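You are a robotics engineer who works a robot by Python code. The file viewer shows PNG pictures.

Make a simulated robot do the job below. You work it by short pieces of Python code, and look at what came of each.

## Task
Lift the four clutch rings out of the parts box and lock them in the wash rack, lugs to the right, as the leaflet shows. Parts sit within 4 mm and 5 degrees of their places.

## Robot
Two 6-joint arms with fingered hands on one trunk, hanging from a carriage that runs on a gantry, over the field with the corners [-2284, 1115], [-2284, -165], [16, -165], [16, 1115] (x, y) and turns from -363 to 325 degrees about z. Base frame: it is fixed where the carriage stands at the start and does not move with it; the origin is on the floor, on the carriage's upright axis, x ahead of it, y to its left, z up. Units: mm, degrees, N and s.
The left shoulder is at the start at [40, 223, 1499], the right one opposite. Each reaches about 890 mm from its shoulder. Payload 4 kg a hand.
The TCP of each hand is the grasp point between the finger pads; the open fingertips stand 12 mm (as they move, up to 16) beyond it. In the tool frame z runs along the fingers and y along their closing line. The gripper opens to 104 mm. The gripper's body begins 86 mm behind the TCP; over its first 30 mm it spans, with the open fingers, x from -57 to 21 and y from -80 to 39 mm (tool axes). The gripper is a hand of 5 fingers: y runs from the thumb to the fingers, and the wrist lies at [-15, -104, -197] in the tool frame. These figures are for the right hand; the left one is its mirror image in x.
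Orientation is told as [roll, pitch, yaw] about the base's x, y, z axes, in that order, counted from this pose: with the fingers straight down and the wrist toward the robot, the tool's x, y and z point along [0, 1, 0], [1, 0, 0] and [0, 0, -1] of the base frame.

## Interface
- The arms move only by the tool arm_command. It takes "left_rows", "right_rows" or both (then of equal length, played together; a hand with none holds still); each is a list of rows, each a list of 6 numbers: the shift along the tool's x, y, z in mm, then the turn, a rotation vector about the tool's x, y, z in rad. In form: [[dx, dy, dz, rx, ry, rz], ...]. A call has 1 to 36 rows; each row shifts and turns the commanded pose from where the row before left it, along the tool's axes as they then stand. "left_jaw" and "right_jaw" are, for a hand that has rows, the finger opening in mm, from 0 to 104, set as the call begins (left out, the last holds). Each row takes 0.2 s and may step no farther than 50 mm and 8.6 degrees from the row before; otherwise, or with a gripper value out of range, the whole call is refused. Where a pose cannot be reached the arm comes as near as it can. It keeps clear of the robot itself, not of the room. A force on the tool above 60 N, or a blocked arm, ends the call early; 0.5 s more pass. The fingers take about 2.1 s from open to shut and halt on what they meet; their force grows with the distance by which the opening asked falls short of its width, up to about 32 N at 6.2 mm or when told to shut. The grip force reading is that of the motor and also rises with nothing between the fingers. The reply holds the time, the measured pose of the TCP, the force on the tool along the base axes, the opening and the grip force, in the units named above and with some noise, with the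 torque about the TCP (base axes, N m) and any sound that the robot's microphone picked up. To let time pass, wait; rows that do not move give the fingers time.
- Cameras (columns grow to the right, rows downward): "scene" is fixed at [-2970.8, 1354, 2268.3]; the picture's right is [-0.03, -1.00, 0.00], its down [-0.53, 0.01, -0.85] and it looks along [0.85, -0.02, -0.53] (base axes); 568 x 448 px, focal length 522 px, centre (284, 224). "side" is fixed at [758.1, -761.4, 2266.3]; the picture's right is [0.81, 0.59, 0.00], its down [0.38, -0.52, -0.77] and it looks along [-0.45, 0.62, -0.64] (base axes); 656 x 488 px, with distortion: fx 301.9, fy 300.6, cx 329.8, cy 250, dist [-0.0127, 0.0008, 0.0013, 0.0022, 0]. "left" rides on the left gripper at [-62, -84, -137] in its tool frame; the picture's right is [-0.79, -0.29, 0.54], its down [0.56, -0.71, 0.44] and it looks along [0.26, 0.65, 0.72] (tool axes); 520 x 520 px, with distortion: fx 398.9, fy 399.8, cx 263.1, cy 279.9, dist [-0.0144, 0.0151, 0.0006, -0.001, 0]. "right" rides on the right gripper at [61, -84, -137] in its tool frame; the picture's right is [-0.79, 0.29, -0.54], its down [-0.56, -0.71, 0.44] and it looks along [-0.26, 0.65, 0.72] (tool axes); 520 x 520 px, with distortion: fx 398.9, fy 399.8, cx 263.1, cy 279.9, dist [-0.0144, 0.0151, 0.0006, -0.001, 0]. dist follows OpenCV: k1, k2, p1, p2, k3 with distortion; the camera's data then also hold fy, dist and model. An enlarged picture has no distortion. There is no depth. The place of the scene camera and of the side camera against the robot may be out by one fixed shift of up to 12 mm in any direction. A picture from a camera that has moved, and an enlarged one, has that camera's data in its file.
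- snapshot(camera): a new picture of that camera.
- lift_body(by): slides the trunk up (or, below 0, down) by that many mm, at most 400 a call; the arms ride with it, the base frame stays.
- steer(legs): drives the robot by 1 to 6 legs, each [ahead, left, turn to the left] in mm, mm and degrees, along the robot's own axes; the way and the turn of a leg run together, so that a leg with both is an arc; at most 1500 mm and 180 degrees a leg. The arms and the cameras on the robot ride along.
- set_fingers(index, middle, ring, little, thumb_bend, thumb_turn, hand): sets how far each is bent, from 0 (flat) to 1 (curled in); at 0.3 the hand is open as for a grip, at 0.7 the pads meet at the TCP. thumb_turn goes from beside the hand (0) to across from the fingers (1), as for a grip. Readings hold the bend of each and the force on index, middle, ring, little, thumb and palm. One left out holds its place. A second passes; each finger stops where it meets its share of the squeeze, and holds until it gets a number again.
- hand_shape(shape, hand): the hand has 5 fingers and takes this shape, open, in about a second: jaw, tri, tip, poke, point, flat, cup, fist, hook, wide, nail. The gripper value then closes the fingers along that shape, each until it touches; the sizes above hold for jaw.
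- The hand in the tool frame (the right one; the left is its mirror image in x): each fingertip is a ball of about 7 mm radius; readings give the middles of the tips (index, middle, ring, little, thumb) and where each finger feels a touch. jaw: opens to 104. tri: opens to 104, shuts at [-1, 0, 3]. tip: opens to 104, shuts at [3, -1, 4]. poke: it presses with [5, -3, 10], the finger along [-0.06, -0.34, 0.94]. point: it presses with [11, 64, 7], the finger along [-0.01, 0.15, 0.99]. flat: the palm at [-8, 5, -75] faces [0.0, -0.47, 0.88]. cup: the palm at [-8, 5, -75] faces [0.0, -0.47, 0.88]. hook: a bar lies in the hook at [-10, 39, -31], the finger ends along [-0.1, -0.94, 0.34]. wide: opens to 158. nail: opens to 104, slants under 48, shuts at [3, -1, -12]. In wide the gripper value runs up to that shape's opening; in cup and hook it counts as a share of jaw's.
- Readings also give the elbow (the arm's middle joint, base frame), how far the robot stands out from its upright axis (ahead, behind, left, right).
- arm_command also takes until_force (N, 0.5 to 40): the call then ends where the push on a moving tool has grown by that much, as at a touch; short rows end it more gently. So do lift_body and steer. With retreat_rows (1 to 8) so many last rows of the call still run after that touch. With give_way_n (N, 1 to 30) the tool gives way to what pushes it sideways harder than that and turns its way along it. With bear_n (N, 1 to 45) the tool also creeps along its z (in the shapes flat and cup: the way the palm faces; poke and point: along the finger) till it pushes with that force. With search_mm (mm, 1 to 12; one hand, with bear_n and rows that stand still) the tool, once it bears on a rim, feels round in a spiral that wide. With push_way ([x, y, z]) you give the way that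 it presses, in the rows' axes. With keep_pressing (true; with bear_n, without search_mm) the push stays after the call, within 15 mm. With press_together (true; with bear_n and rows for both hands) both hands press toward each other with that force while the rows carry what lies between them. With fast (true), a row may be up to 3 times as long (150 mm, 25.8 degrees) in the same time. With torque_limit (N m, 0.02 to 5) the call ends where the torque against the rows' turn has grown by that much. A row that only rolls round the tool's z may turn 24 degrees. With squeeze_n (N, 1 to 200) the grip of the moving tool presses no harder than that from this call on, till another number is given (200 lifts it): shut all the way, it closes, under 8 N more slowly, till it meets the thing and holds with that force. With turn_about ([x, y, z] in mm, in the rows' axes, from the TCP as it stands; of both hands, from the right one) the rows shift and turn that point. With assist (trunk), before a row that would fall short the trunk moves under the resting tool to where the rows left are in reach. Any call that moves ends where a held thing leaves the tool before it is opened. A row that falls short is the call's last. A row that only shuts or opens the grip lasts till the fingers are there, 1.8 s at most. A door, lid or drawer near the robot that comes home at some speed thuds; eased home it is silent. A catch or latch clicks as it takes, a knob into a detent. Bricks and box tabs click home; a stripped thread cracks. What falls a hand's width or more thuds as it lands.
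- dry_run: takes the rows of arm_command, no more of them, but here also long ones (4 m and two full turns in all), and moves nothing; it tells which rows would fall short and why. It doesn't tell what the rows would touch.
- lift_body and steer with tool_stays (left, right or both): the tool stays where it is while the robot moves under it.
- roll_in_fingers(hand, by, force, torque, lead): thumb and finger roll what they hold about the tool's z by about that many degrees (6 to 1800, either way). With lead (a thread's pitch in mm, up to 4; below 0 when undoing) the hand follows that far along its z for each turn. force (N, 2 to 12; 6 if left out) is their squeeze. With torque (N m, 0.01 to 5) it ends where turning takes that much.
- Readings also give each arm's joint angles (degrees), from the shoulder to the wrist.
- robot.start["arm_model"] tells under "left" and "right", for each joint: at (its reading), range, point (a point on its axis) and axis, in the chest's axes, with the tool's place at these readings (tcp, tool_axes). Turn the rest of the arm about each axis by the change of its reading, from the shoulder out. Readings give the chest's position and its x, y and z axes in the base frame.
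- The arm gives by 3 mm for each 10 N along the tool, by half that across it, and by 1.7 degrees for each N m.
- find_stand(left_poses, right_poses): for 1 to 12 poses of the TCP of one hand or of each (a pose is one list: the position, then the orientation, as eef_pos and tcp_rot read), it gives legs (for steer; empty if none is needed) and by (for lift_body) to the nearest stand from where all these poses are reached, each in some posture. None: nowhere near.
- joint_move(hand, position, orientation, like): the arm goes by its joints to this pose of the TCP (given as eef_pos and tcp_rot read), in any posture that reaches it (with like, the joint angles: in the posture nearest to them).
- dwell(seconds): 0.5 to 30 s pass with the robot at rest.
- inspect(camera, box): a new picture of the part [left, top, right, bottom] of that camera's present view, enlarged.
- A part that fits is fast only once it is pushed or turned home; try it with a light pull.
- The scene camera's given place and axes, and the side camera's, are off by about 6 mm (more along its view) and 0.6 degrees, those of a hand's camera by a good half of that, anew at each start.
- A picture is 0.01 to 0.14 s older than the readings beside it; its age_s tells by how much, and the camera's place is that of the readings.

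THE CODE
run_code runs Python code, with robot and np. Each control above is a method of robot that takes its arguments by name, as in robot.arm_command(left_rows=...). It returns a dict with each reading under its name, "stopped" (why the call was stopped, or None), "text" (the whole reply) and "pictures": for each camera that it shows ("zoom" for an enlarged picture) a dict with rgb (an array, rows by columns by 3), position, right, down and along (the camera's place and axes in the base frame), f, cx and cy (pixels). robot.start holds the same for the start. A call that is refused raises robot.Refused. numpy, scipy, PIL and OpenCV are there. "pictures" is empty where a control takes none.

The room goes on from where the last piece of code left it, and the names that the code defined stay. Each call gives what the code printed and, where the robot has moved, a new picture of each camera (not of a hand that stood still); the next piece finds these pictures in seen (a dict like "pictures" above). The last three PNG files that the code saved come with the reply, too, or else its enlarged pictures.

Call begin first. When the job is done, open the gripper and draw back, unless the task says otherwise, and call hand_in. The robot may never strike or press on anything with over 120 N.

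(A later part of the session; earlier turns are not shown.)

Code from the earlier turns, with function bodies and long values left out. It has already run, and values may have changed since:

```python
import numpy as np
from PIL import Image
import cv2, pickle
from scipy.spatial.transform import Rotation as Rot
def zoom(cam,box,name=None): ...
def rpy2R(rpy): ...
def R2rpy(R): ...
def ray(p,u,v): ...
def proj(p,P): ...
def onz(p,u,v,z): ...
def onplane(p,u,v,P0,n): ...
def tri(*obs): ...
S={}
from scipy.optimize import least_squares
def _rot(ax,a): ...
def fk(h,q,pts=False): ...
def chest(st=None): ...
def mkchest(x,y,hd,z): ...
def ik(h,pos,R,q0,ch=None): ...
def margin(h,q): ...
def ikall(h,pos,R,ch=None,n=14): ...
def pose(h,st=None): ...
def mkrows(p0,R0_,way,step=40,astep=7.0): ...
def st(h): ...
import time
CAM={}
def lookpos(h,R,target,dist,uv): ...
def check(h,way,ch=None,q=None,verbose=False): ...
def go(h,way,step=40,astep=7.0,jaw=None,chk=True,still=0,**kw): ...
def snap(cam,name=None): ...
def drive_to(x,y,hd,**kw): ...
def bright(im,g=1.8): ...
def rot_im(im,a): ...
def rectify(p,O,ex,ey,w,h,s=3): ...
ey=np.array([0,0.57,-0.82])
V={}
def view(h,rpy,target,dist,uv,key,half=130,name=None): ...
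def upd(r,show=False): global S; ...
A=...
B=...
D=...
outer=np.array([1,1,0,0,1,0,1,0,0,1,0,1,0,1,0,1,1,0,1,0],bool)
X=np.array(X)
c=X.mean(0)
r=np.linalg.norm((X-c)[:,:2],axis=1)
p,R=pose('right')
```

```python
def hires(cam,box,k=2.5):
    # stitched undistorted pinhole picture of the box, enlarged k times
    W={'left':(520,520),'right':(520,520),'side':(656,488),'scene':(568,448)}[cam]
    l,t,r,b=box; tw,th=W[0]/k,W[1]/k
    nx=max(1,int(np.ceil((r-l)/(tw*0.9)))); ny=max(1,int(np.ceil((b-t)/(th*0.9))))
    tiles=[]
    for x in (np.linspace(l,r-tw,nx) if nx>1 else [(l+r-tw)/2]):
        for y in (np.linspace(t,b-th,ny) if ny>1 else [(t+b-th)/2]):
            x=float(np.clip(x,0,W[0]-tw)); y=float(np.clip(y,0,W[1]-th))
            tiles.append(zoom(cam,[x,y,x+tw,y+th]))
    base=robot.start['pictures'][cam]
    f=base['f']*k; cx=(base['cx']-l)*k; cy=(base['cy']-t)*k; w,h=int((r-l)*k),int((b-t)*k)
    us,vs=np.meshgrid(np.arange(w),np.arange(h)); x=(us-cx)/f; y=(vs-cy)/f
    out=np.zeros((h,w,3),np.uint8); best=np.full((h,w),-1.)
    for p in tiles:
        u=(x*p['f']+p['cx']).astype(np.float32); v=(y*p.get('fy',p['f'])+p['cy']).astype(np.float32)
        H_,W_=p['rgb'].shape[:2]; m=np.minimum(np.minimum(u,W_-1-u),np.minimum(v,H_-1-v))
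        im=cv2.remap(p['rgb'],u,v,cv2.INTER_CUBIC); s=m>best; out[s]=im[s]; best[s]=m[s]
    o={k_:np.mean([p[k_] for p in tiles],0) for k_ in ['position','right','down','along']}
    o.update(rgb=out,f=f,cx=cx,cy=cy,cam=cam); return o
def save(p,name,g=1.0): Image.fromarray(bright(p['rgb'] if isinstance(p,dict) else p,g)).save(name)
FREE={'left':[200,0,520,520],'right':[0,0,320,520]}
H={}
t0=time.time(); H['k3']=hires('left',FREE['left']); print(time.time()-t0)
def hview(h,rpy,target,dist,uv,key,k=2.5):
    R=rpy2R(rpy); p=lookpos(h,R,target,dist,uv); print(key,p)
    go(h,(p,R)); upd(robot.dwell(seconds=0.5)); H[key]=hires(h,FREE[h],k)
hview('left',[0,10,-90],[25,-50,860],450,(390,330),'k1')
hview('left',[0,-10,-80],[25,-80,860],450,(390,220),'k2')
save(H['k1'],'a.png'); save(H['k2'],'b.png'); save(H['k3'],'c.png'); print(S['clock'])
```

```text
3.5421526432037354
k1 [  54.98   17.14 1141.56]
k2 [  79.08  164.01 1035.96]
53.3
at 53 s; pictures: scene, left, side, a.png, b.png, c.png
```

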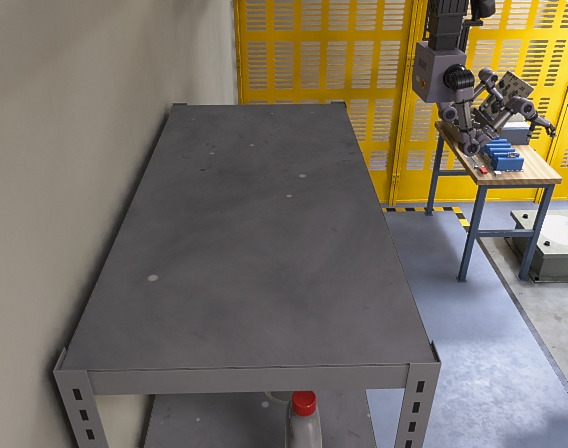

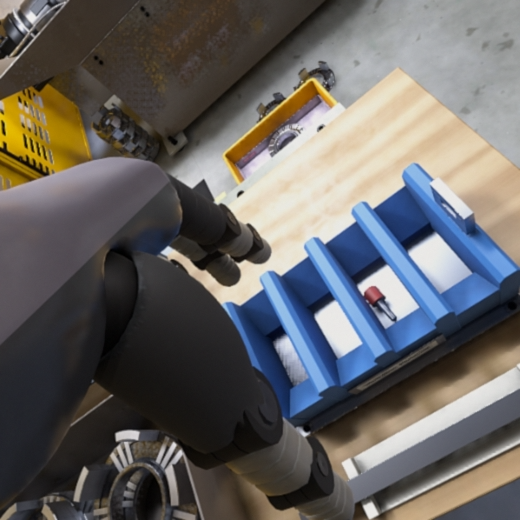

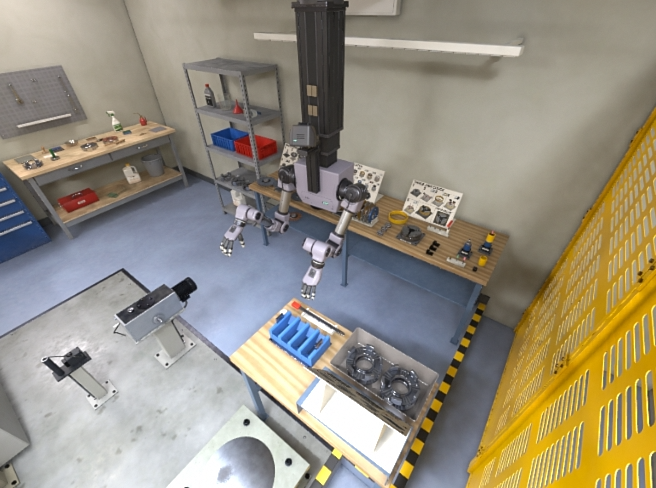

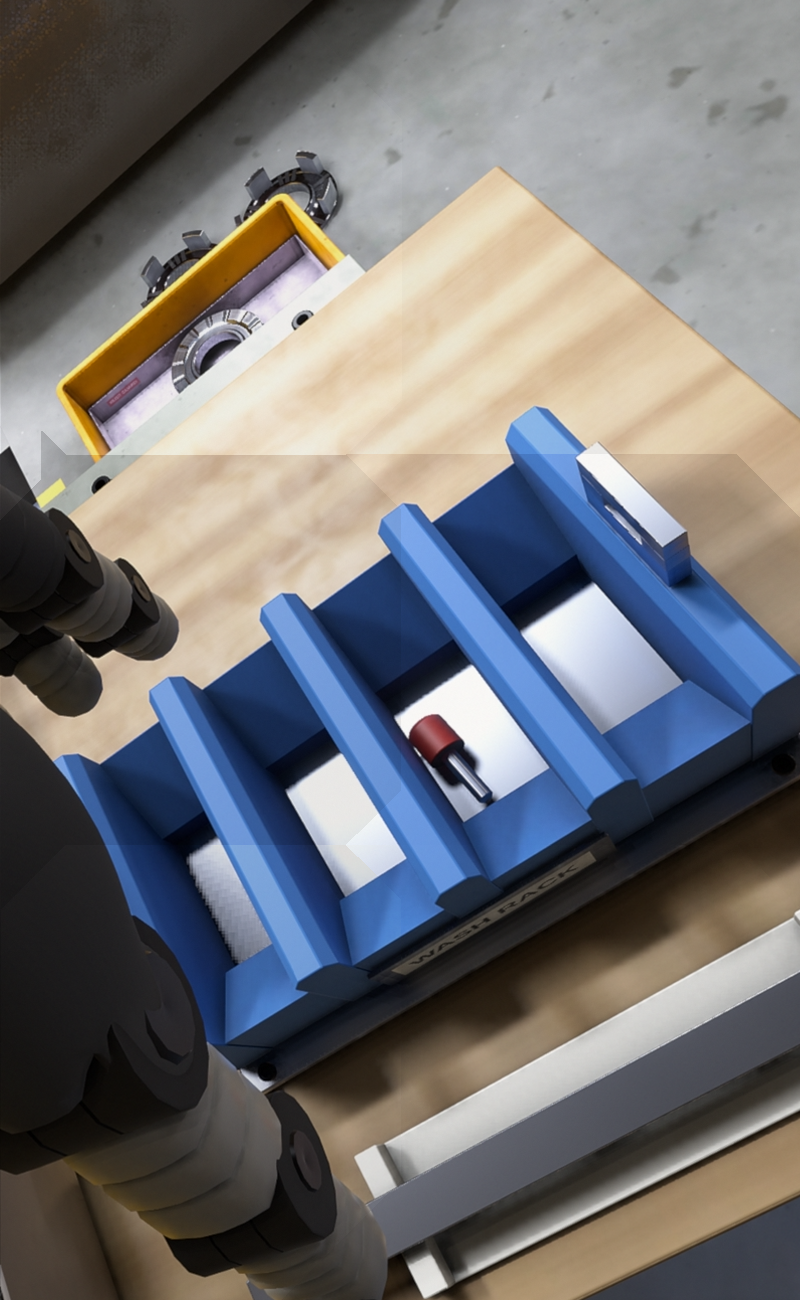

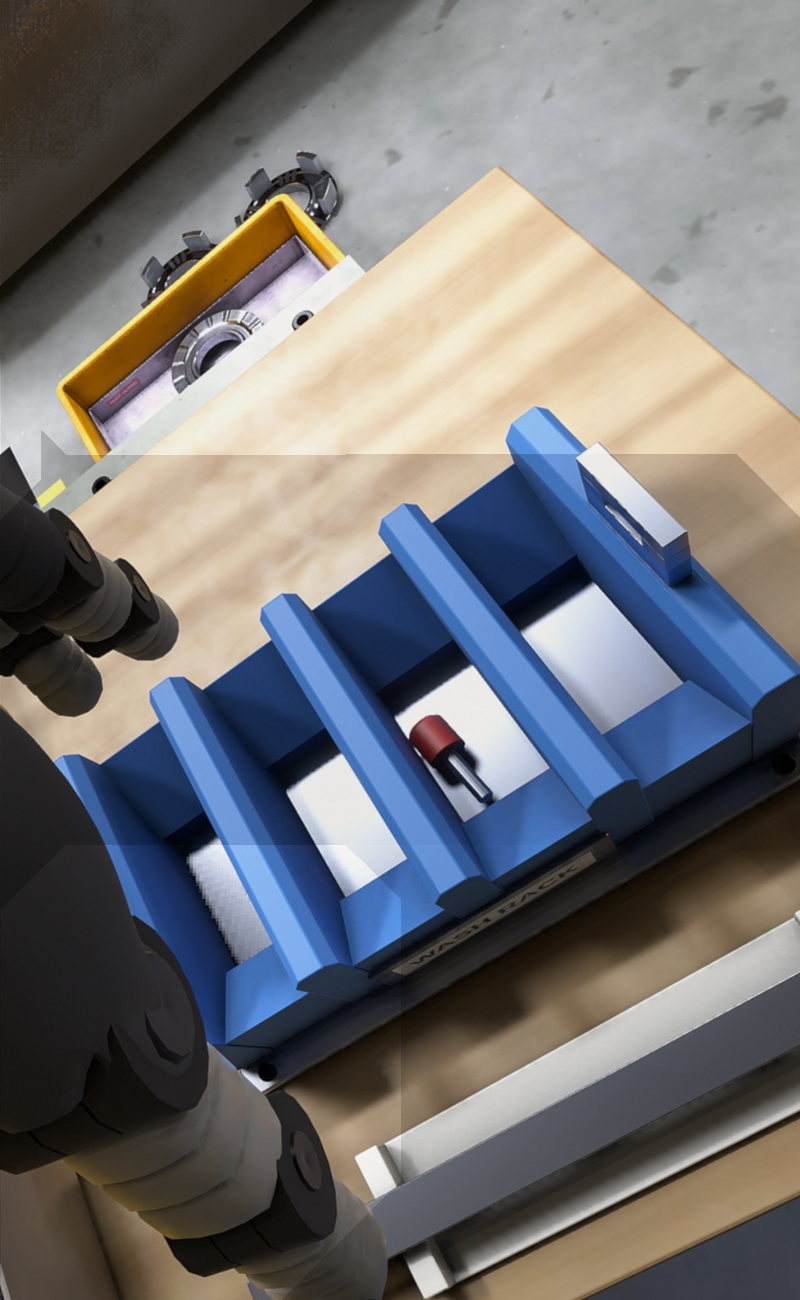

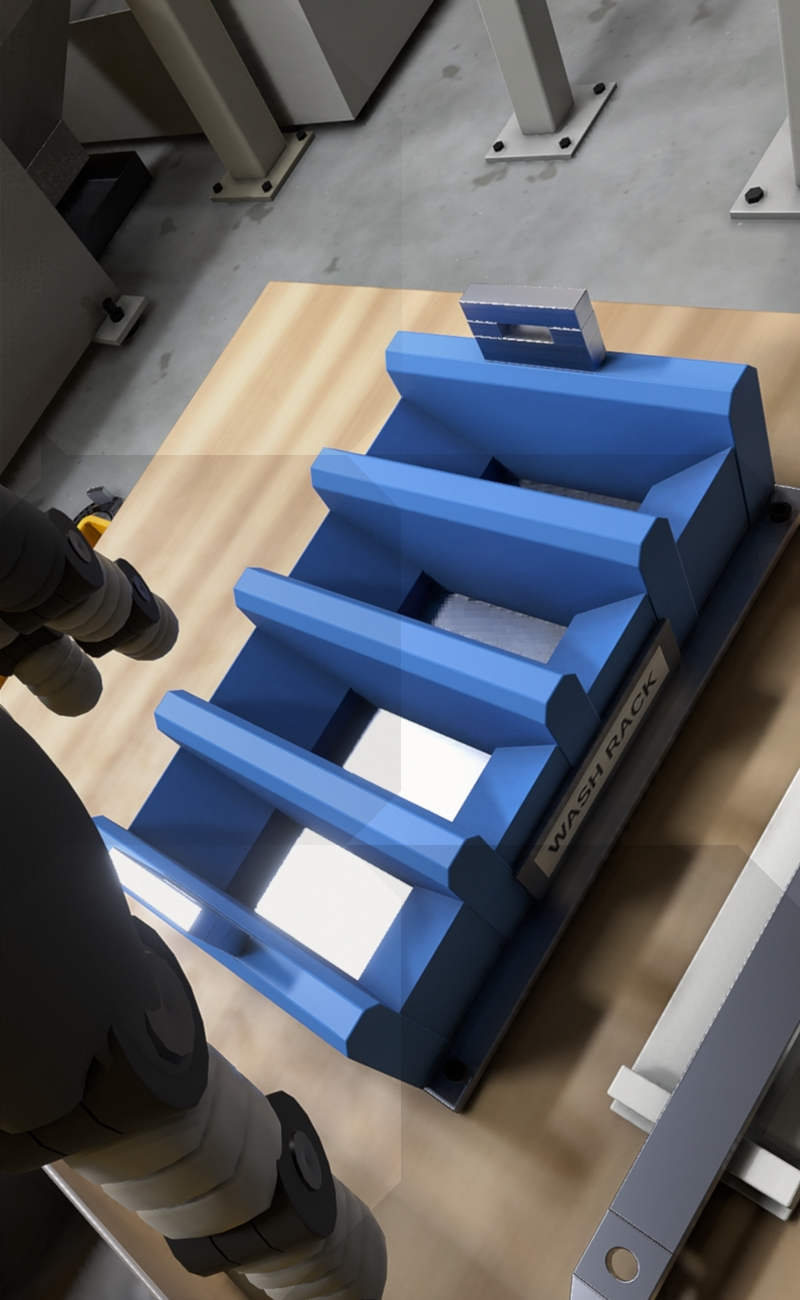

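```python
BASEKEYS=set(robot.start.keys())
def upd(r,show=False):
    global S
    S=r
    if r.get('stopped'): print('STOPPED',r['stopped'])
    if show: print(r['text'])
    else:
        for l in r['text'].split('\n'):
            k=l.split(':')[0]
            if k not in BASEKEYS and 'joints allow' not in l and l.strip(): print('  >>',l)
    return r
R=rpy2R([0,-10,-80]); p=lookpos('left',R,[25,-80,860],450,(390,220))
st('left')
print(check('left',[(p,R)],verbose=True))
d=robot.dry_run(left_rows=mkrows(*pose('left'),[(p,R)])); print(d['text'])
```

```text
left t 53.3 pos [60.2, 15.7, 1137.0] rpy [0.0, 9.4, -91.0] F [-0.1, -0.3, 0.3] M [0.01, -0.02, 0.02] gap 103.7 ff [0.1, 0.1, 0.1, 0.1, 0.0, 0.1] q [17.6, -11.2, 0.0, 118.1, -8.7, -107.9, -9.8]
[  64.92   52.78 1111.74] [  6.54 -11.94   0.   125.94  -9.44 -99.57  -9.73] 0.0 elbow [ -39.25  375.71 1139.18] wrist [  75.97  141.56 1316.76]
[  69.64   89.86 1086.48] [ -5.3  -12.66   0.   131.95  -9.39 -88.66  -9.07] 0.0 elbow [ -49.44  444.34 1133.11] wrist [  74.71  196.01 1283.31]
[  74.36  126.93 1061.22] [-17.78 -12.88   0.   135.47  -8.5  -74.75  -7.51] 0.0 elbow [ -57.01  516.73 1141.55] wrist [  72.71  249.41 1248.39]
[  79.08  164.01 1035.96] [-30.1  -12.35   0.   136.03  -7.51 -58.2   -4.69] 0.0 elbow [ -59.87  585.5  1164.22] wrist [  70.03  301.6  1212.09]
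(np.float64(0.0), np.float64(8.0), array([-30.1 , -12.35,   0.  , 136.03,  -7.51, -58.2 ,  -4.69]))
left hand would fall short: row 1, 2, 3, 4, 5 (row 1: the arm would meet the robot's body; short by 36.0 mm and 4.0 degrees; the last pose is in reach with the trunk moved by 100.0 mm; with assist the robot looks for a place from which the rows are in reach)
left fingertips at the last pose, as now bent (base frame): [[76.0, 105.0, 1046.0], [97.0, 108.0, 1045.0], [118.0, 112.0, 1049.0], [140.0, 123.0, 1067.0], [67.0, 221.0, 1027.0]]
at 53 s; pictures: scene, side
```

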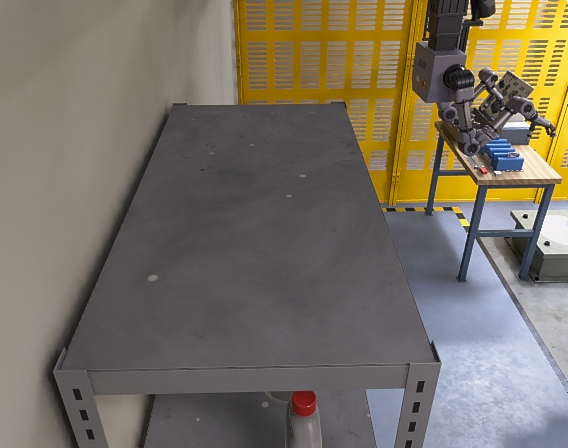

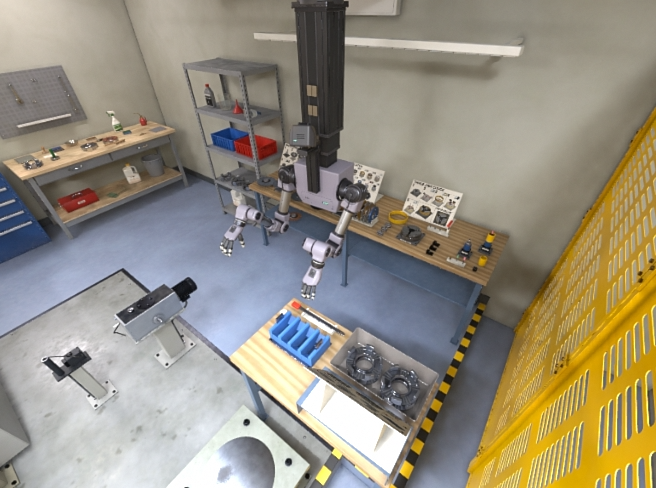

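```python
def dry(h,way):
    rows=mkrows(*pose(h),way,100,14)
    if len(rows)>36: rows=mkrows(*pose(h),way,400,60)
    t=robot.dry_run(**{h+'_rows':rows})['text']
    return None if 'fall short' not in t.split('\n')[0] else t.split('\n')[0]
def go(h,way,step=40,astep=7.0,jaw=None,chk=True,still=0,**kw):
    if isinstance(way,tuple): way=[way]
    if chk:
        t=dry(h,way)
        if t: raise Exception(t)
    rows=mkrows(*pose(h),way,step,astep)+[[0.]*6]*still
    while rows:
        a={h+'_rows':rows[:36]}; rows=rows[36:]
        if jaw is not None: a[h+'_jaw']=jaw
        upd(robot.arm_command(**a,**kw))
        if S['stopped']: break
    e=np.linalg.norm(pose(h)[0]-way[-1][0])
    if e>6 and not S['stopped']: print('!! off by',round(e,1))
    return S
go('left',([100,60,1230],rpy2R([0,-15,-90])))
drive_to(10,470,-60); st('left'); st('right')
LC=np.array([540,-265,1075.]); LN=np.array([0,0.82,0.57])
def calib_cands(h,yaws,uv,n=150):
    rng=np.random.default_rng(1); out=[]; q0=S[h+'_joint angles']
    for i in range(n):
        rpy=[rng.uniform(-45,45),rng.uniform(-55,12),rng.uniform(*yaws)]; R=rpy2R(rpy)
        p=lookpos(h,R,LC,rng.uniform(360,470),uv)
        cp=p+R@CAM[h]['p']; d=(cp-LC)/np.linalg.norm(cp-LC)
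        if d@LN<0.72 or p[2]<1060 or (p-LC)@LN<150 or p[0]>760: continue
        q,e=ik(h,p,R,q0)
        if e<1 and margin(h,q)>12 and -5<q[1]<60 and abs(q[4])<90: out.append((p,R,rpy))
    return out
def diverse(c,k):
    sel=[0]
    while len(sel)<k:
        dd=[min(Rot.from_matrix(c[i][1].T@c[j][1]).magnitude() for j in sel) for i in range(len(c))]
        sel.append(int(np.argmax(dd)))
    return [c[i] for i in sel]
c=calib_cands('left',(-130,-35),(380,210),400); print(len(c)); cl=diverse(c,8)
for p,R,rpy in cl: print(p,np.array(rpy))
```

```text
Traceback (most recent call last):
  File "code26", line 21, in <module>
    go('left',([100,60,1230],rpy2R([0,-15,-90])))
    ~~^^^^^^^^^^^^^^^^^^^^^^^^^^^^^^^^^^^^^^^^^^^
  File "code26", line 11, in go
    if t: raise Exception(t)
          ^^^^^^^^^^^^^^^^^^
Exception: left hand would fall short: row 2 (row 2: joint 3 at its end (1 is at the shoulder); short by 10.0 mm and 2.0 degrees; another posture of the arm reaches the last pose; with assist the robot looks for a place from which the rows are in reach)
at 53 s; pictures: scene, side
```

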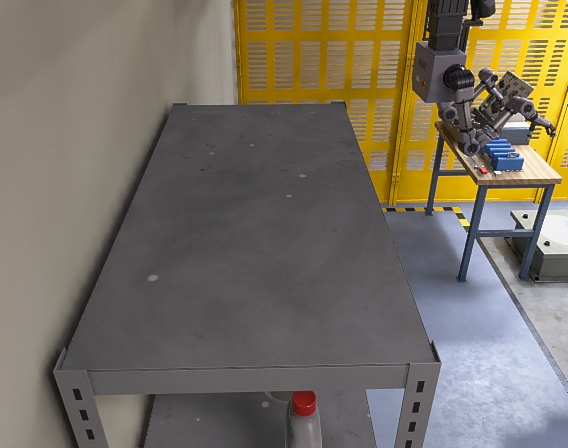

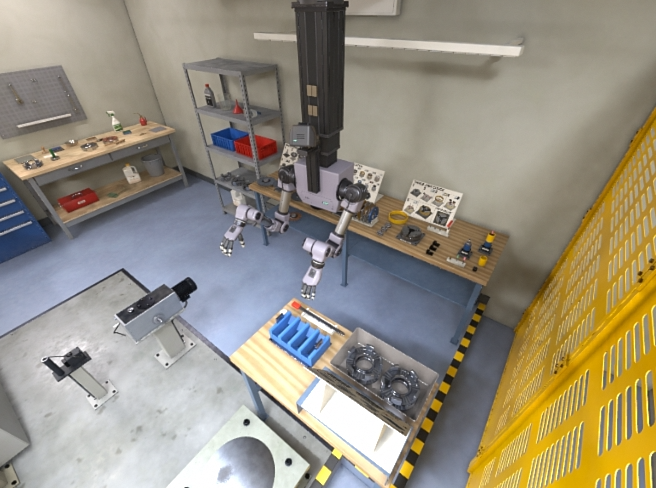

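```python
go('left',([140,15,1130],rpy2R([0,0,-90])))
hview('left',[0,-12,-92],[45,-80,860],450,(390,220),'k2'); save(H['k2'],'a.png')
go('left',([140,20,1150],rpy2R([0,-15,-90])))
drive_to(10,470,-60); st('left'); st('right')
LC=np.array([540,-265,1075.]); LN=np.array([0,0.82,0.57])
def calib_cands(h,yaws,uv,n=150):
    rng=np.random.default_rng(1); out=[]; q0=S[h+'_joint angles']
    for i in range(n):
        rpy=[rng.uniform(-45,45),rng.uniform(-55,12),rng.uniform(*yaws)]; R=rpy2R(rpy)
        p=lookpos(h,R,LC,rng.uniform(360,470),uv)
        cp=p+R@CAM[h]['p']; d=(cp-LC)/np.linalg.norm(cp-LC)
        if d@LN<0.72 or p[2]<1060 or (p-LC)@LN<150 or p[0]>760: continue
        q,e=ik(h,p,R,q0)
        if e<1 and margin(h,q)>12 and -5<q[1]<60 and abs(q[4])<90: out.append((p,R,rpy))
    return out
def diverse(c,k):
    sel=[0]
    while len(sel)<k:
        dd=[min(Rot.from_matrix(c[i][1].T@c[j][1]).magnitude() for j in sel) for i in range(len(c))]
        sel.append(int(np.argmax(dd)))
    return [c[i] for i in sel]
c=calib_cands('left',(-130,-35),(380,210),400); print(len(c)); cl=diverse(c,8)
for p,R,rpy in cl: print(p,np.array(rpy))
```

```text
k2 [ 148.84  153.43 1027.79]
  >> left_mean force: [0.1, 0.07, 0.51]
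  >> right_mean force: [-0.1, -0.18, -0.02]
base [8.1, 469.4, -60.0] [10.3, 469.1, 1469.0]
left t 60.9 pos [508.6, 207.2, 1152.8] rpy [-0.3, -15.3, -64.7] F [-0.4, -0.5, -0.6] M [-0.02, 0.0, -0.01] gap 103.7 ff [0.0, 0.0, 0.0, 0.0, 0.1, 0.0] q [-1.4, 15.5, 0.0, 132.0, 13.3, -76.8, 6.7]
right t 60.9 pos [7.1, -98.8, 1180.9] rpy [0.1, -10.1, -58.6] F [-0.6, 0.3, 0.1] M [0.0, -0.01, 0.0] gap 103.7 ff [0.0, 0.0, 0.0, 0.1, 0.0, 0.0] q [9.2, 7.3, 0.0, 130.7, 6.7, -92.5, 4.0]
78
[ 620.9     0.05 1197.22] [-31.69  -0.09 -65.09]
[ 601.52 -101.21 1243.18] [  37.98   -2.64 -118.7 ]
[ 579.78    8.92 1065.06] [  1.6  -46.38 -80.13]
[ 665.28  -39.51 1209.78] [ -5.45 -12.63 -93.79]
[ 505.84  -17.75 1061.82] [-43.49 -21.93 -37.7 ]
[ 690.21  -12.33 1139.16] [  32.38  -34.5  -126.3 ]
[ 563.91  -40.39 1105.04] [  44.65  -38.7  -105.6 ]
[ 562.61  -47.98 1248.98] [ -2.45  -1.4  -68.92]
at 61 s; pictures: scene, right, left, side, a.png
```

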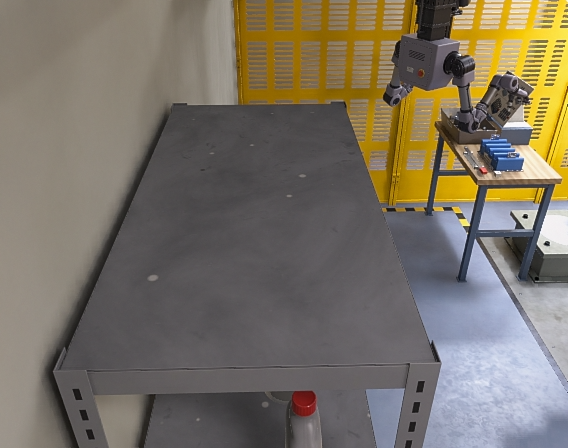

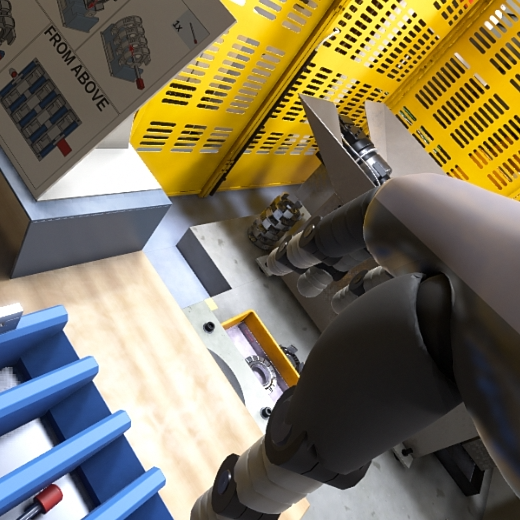

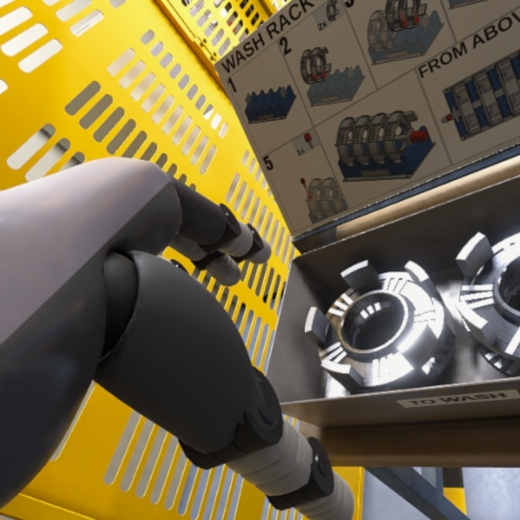

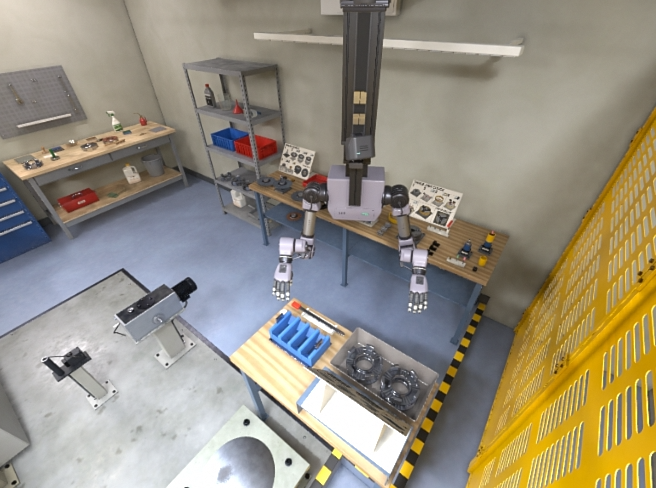

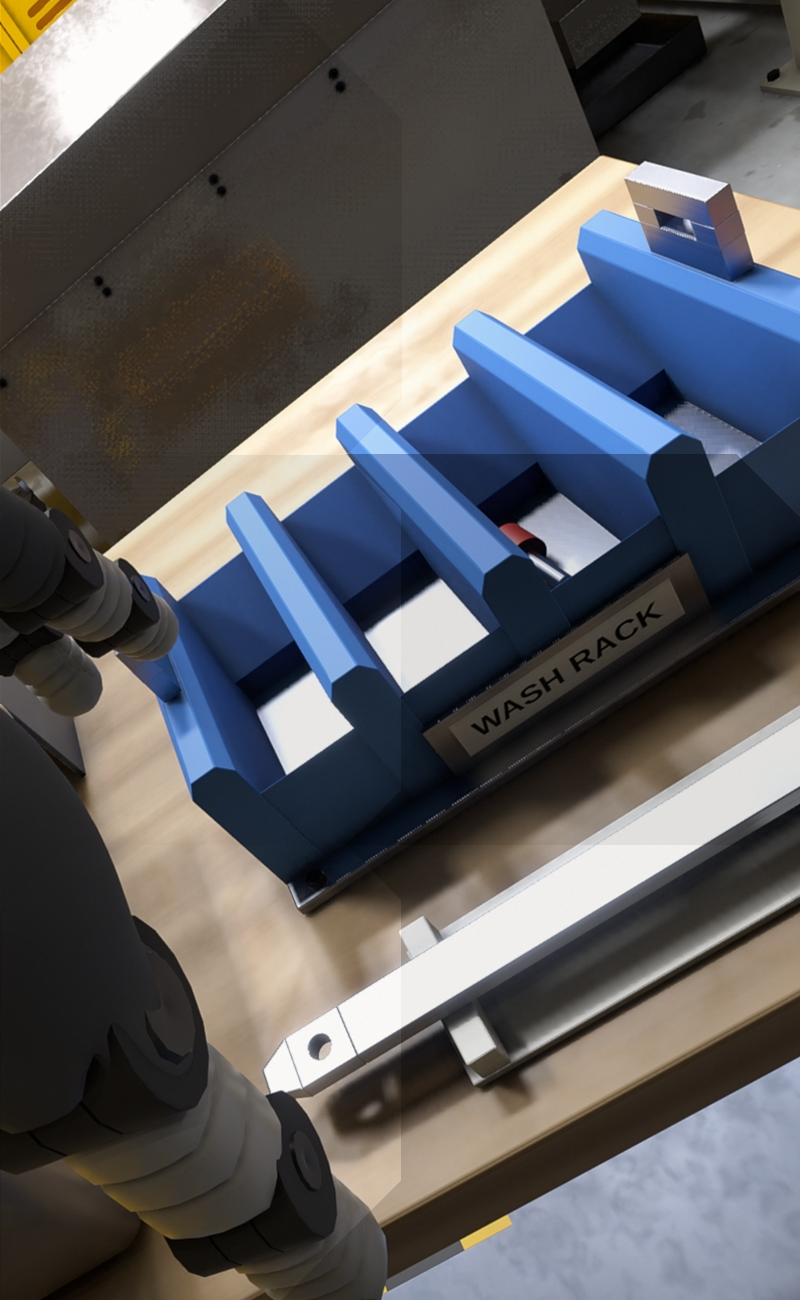

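```python
BASEKEYS|={'left_mean force','right_mean force'}
def run_calib(h,cl):
    out=[]; todo=list(cl)
    while todo:
        R0_=pose(h)[1]; i=int(np.argmin([Rot.from_matrix(R0_.T@c[1]).magnitude() for c in todo])); p,R,rpy=todo.pop(i)
        try: go(h,(p,R))
        except Exception as e: print('skip',e); continue
        upd(robot.dwell(seconds=0.6)); print(S[h+'_elbow'])
        pic=hires(h,[220,40,520,400] if h=='left' else [0,40,300,400],2.0); pic['tcp']=pose(h); out.append(pic)
    return out
CL=run_calib('left',cl)
def leaf(p,s=2.2): return rectify(p,LC+np.array([230,0,0])-ey*170,[-1,0,0],ey,460,340,s)
Image.fromarray(bright(np.vstack([np.hstack([leaf(p,0.8) for p in CL[i:i+3]]) for i in (0,3)]),2)).save('a.png')
```

```text
[359.7, 272.3, 1300.0]
[459.3, 301.3, 1419.2]
[349.8, 469.0, 1153.5]
[289.7, 410.5, 1155.1]
[475.7, 382.5, 1294.8]
[365.6, 280.4, 1298.3]
[446.5, 351.1, 1289.8]
[269.2, 430.1, 1147.8]
at 81 s; pictures: scene, left, side, a.png
```

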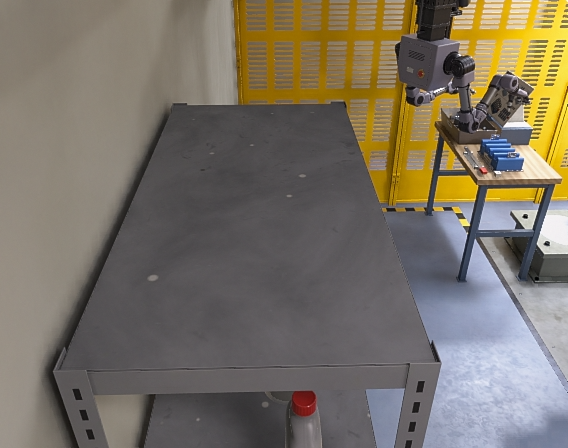

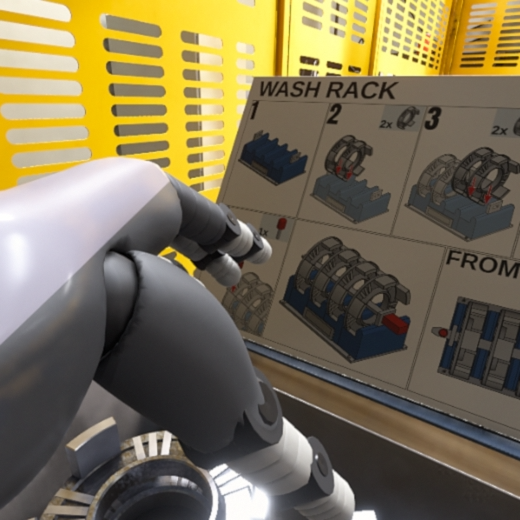

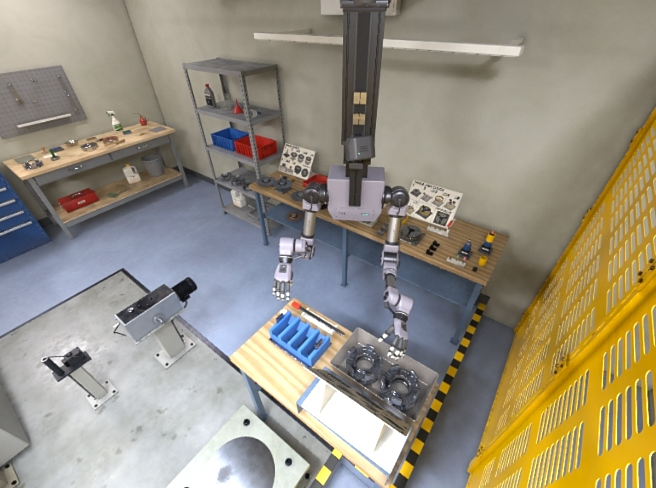

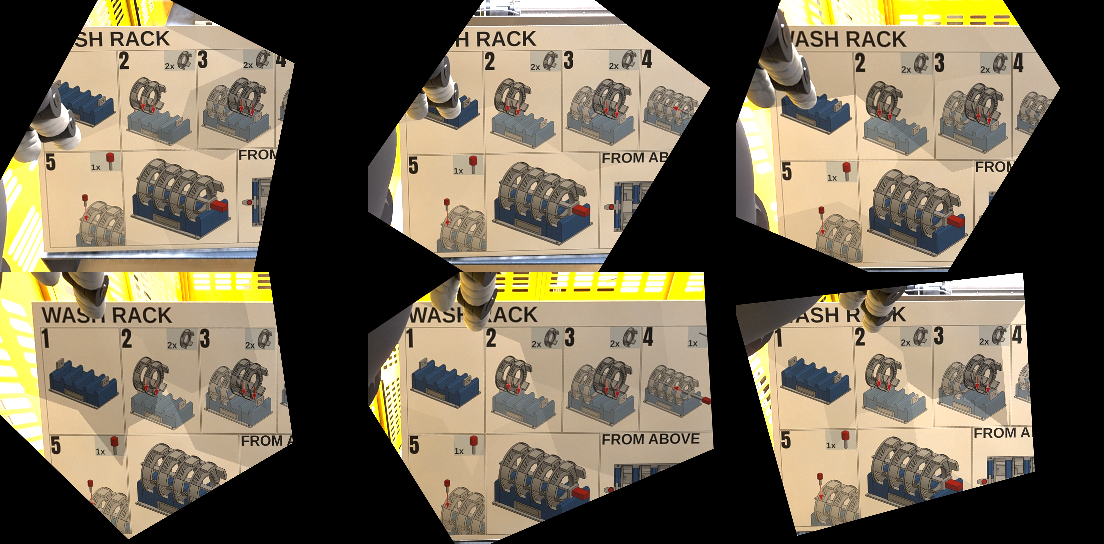

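```python
sd=robot.start['pictures']['side']; print('fence',onz(sd,470,470,0),onz(sd,515,330,0))
def rel(a,l,z):
    c,C=chest(); return c+C@np.array([a,l,z])
def hd(): C=chest()[1]; return np.degrees(np.arctan2(C[1,0],C[0,0]))
def park(h,a=480,l=300,z=-270):
    s=1 if h=='left' else -1
    go(h,(rel(a,s*l,z),rpy2R([0,-20,hd()])))
p,R=pose('left'); go('left',(p+[0,60,80],R)); park('left'); park('right')
drive_to(10,360,-25)
c=calib_cands('right',(-110,-10),(140,210),400); print(len(c)); cr=diverse(c,8)
for p,R,rpy in cr: print(p,np.array(rpy))
```

```text
fence [1139.    198.81    0.  ] [1145.32 1491.21    0.  ]
base [7.4, 362.4, -25.1] [10.3, 360.8, 1468.1]
1
[ 321.46 -143.02 1234.11] [ -0.42 -10.7  -51.47]
[ 321.46 -143.02 1234.11] [ -0.42 -10.7  -51.47]
[ 321.46 -143.02 1234.11] [ -0.42 -10.7  -51.47]
[ 321.46 -143.02 1234.11] [ -0.42 -10.7  -51.47]
[ 321.46 -143.02 1234.11] [ -0.42 -10.7  -51.47]
[ 321.46 -143.02 1234.11] [ -0.42 -10.7  -51.47]
[ 321.46 -143.02 1234.11] [ -0.42 -10.7  -51.47]
[ 321.46 -143.02 1234.11] [ -0.42 -10.7  -51.47]
at 87 s; pictures: scene, right, left, side
```

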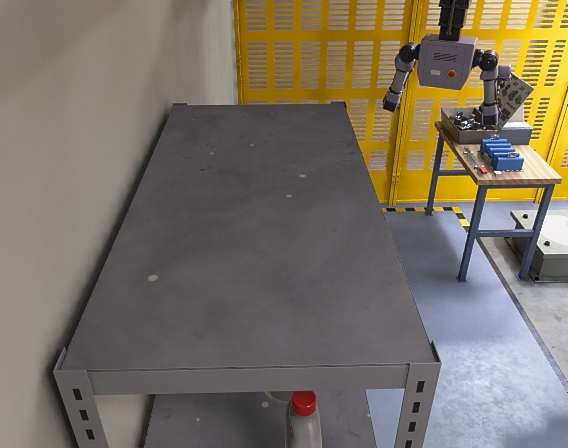

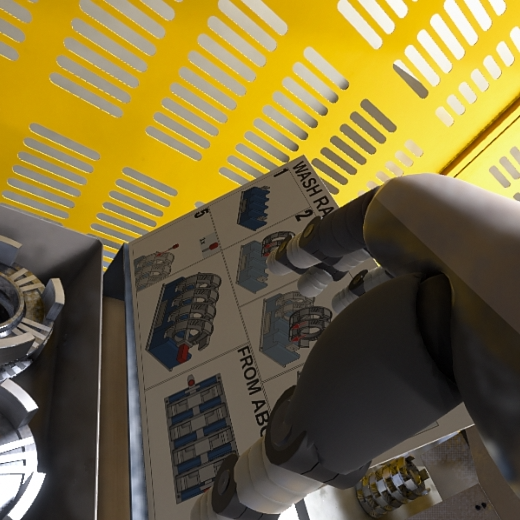

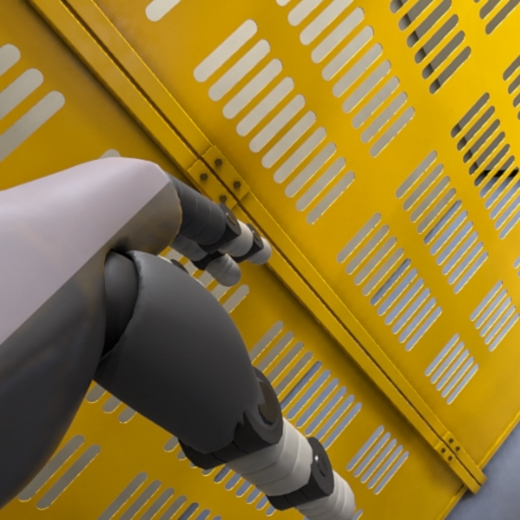

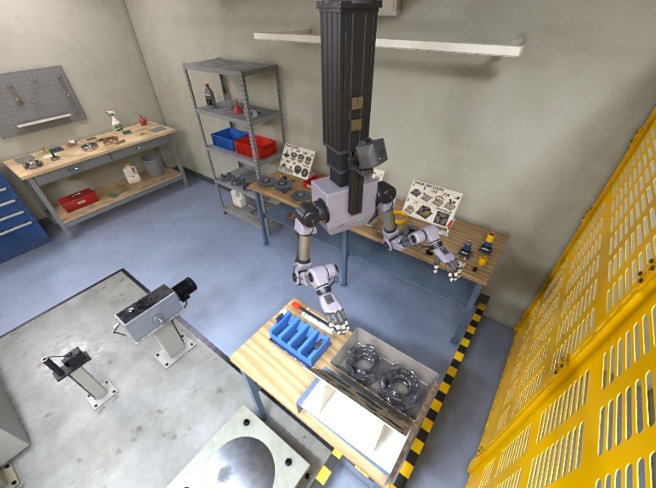

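```python
drive_to(-20,380,0)
c=calib_cands('right',(-100,0),(140,210),700); print(len(c)); cr=diverse(c,8)
for p,R,rpy in cr: print(p,np.array(rpy))
```

```text
base [-20.7, 376.9, 0.5] [-21.0, 379.0, 1468.0]
71
[ 445.28  -89.89 1181.34] [-41.44 -19.58 -54.07]
[ 405.8   -96.36 1130.56] [ 43.22   6.21 -99.92]
[ 379.49  -76.88 1068.8 ] [ 14.58 -40.14 -81.12]
[ 418.53 -199.69 1251.1 ] [-41.28   4.44 -17.97]
[ 480.85  -41.39 1089.35] [-12.34 -42.87 -89.59]
[ 305.84  -57.71 1161.16] [-23.4  -32.75 -42.07]
[ 340.84  -43.86 1074.29] [ 44.67 -20.62 -92.57]
[ 408.25  -40.13 1178.65] [ 14.53 -14.65 -91.78]
at 90 s; pictures: scene, right, left, side
```

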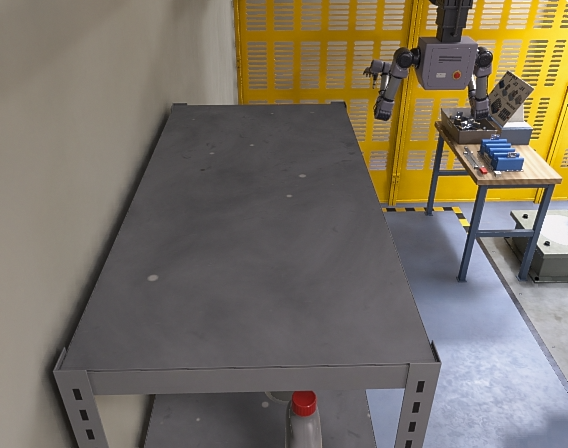

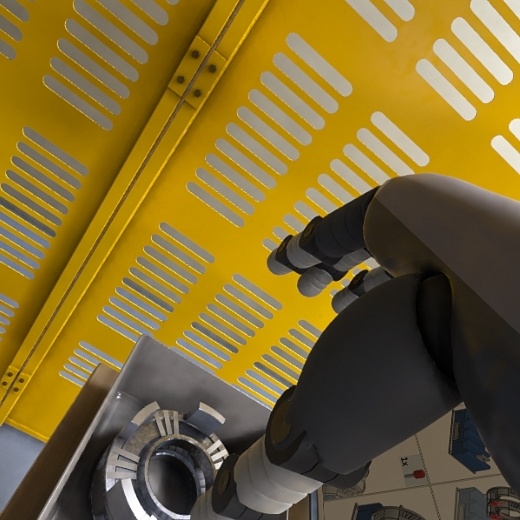

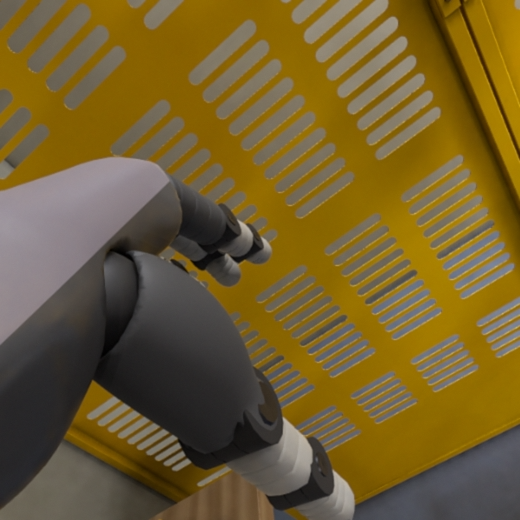

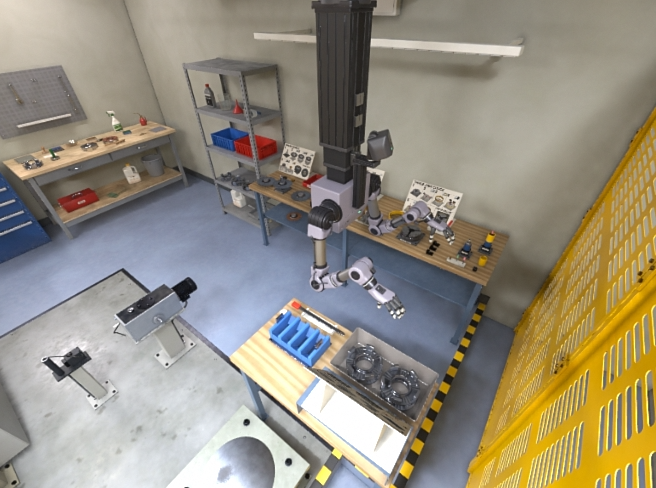

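```python
CR=run_calib('right',cr)
p,R=pose('right'); go('right',(p+[0,50,50],R)); park('right')
sift=cv2.SIFT_create(4000); s=2.2; O=LC+np.array([230,0,0])-ey*170
def feats(p):
    im=leaf(p,s); g=cv2.cvtColor(bright(im,2),cv2.COLOR_RGB2GRAY); 
    m=cv2.erode(((im.sum(2)>0)).astype(np.uint8),np.ones((25,25)))
    m[:int(45*s)]=0; m[int(310*s):]=0; m[:,:int(60*s)]=0
    k,d=sift.detectAndCompute(g,m); xy=np.array([a.pt for a in k])
    P=O+xy[:,:1]/s*np.array([-1,0,0])+xy[:,1:]/s*ey
    Pc=P-p['position']; n=np.stack([Pc@p['right']/(Pc@p['along']),Pc@p['down']/(Pc@p['along'])],1)
    return xy,d,n
ALL=CL+CR; F=[feats(p) for p in ALL]; bf=cv2.BFMatcher(); M=[]
for i in range(len(ALL)):
    for j in range(i+1,len(ALL)):
        mm=[a for a,b in bf.knnMatch(F[i][1],F[j][1],k=2) if a.distance<0.7*b.distance and np.linalg.norm(F[i][0][a.queryIdx]-F[j][0][a.trainIdx])<70]
        if len(mm)<20: continue
        a=np.array([m.queryIdx for m in mm]); b=np.array([m.trainIdx for m in mm])
        Hh,inl=cv2.findHomography(F[i][0][a],F[j][0][b],cv2.RANSAC,1.2); inl=inl[:,0]>0
        if inl.sum()<15: continue
        sel=np.random.default_rng(0).permutation(np.where(inl)[0])[:60]
        M.append((i,j,F[i][2][a[sel]],F[j][2][b[sel]]))
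print(len(M))
def camR(p): return np.stack([p['right'],p['down'],p['along']],1)
def res(x):
    n=np.array([x[0],0.82+x[1],0.57]); n/=np.linalg.norm(n); P0=LC+n*x[2]; cams=[]
    for p in ALL:
        y=x[3:9] if p['cam']=='left' else x[9:15]; Rc=camR(p)
        cams.append((p['position']+Rc@y[:3],Rc@Rot.from_rotvec(y[3:]/1000).as_matrix()))
    def hit(i,nn):
        o,Rc=cams[i]; d=np.c_[nn,np.ones(len(nn))]@Rc.T; return o+d*(((P0-o)@n)/(d@n))[:,None]
    return np.concatenate([(hit(i,a)-hit(j,b)).ravel() for i,j,a,b in M])
x0=np.zeros(15); s0=least_squares(lambda x:res(np.r_[x,np.zeros(12)]),x0[:3],loss='soft_l1'); print('before',np.sqrt(np.mean(s0.fun**2)*3))
sol=least_squares(res,x0,loss='soft_l1',f_scale=0.4,x_scale=[.01,.01]+[1]*13); print(sol.x,np.sqrt(np.mean(sol.fun**2)*3))
```

```text
[107.4, -85.0, 1233.8]
[176.0, 125.3, 1162.3]
[-76.2, 132.3, 1135.6]
[-25.0, 119.7, 1126.4]
[112.5, 145.6, 1133.2]
[-112.1, 111.1, 1151.6]
[-15.9, -9.8, 1170.7]
[193.3, 172.9, 1172.9]
Traceback (most recent call last):
  File "code31", line 3, in <module>
    p,R=pose('right'); go('right',(p+[0,50,50],R)); park('right')
                                                    ~~~~^^^^^^^^^
  File "code29", line 8, in park
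    go(h,(rel(a,s*l,z),rpy2R([0,-20,hd()])))
    ~~^^^^^^^^^^^^^^^^^^^^^^^^^^^^^^^^^^^^^^
  File "code26", line 11, in go
    if t: raise Exception(t)
          ^^^^^^^^^^^^^^^^^^
Exception: right hand would fall short: row 2, 3, 4, 5, 6, 7, 8 (row 2: the arm would meet the robot's body; short by 8.0 mm and 8.0 degrees; another posture of the arm reaches the last pose; with assist the robot looks for a place from which the rows are in reach)
at 109 s; pictures: scene, right, side, 248_zoom.png, 249_zoom.png, 250_zoom.png
```

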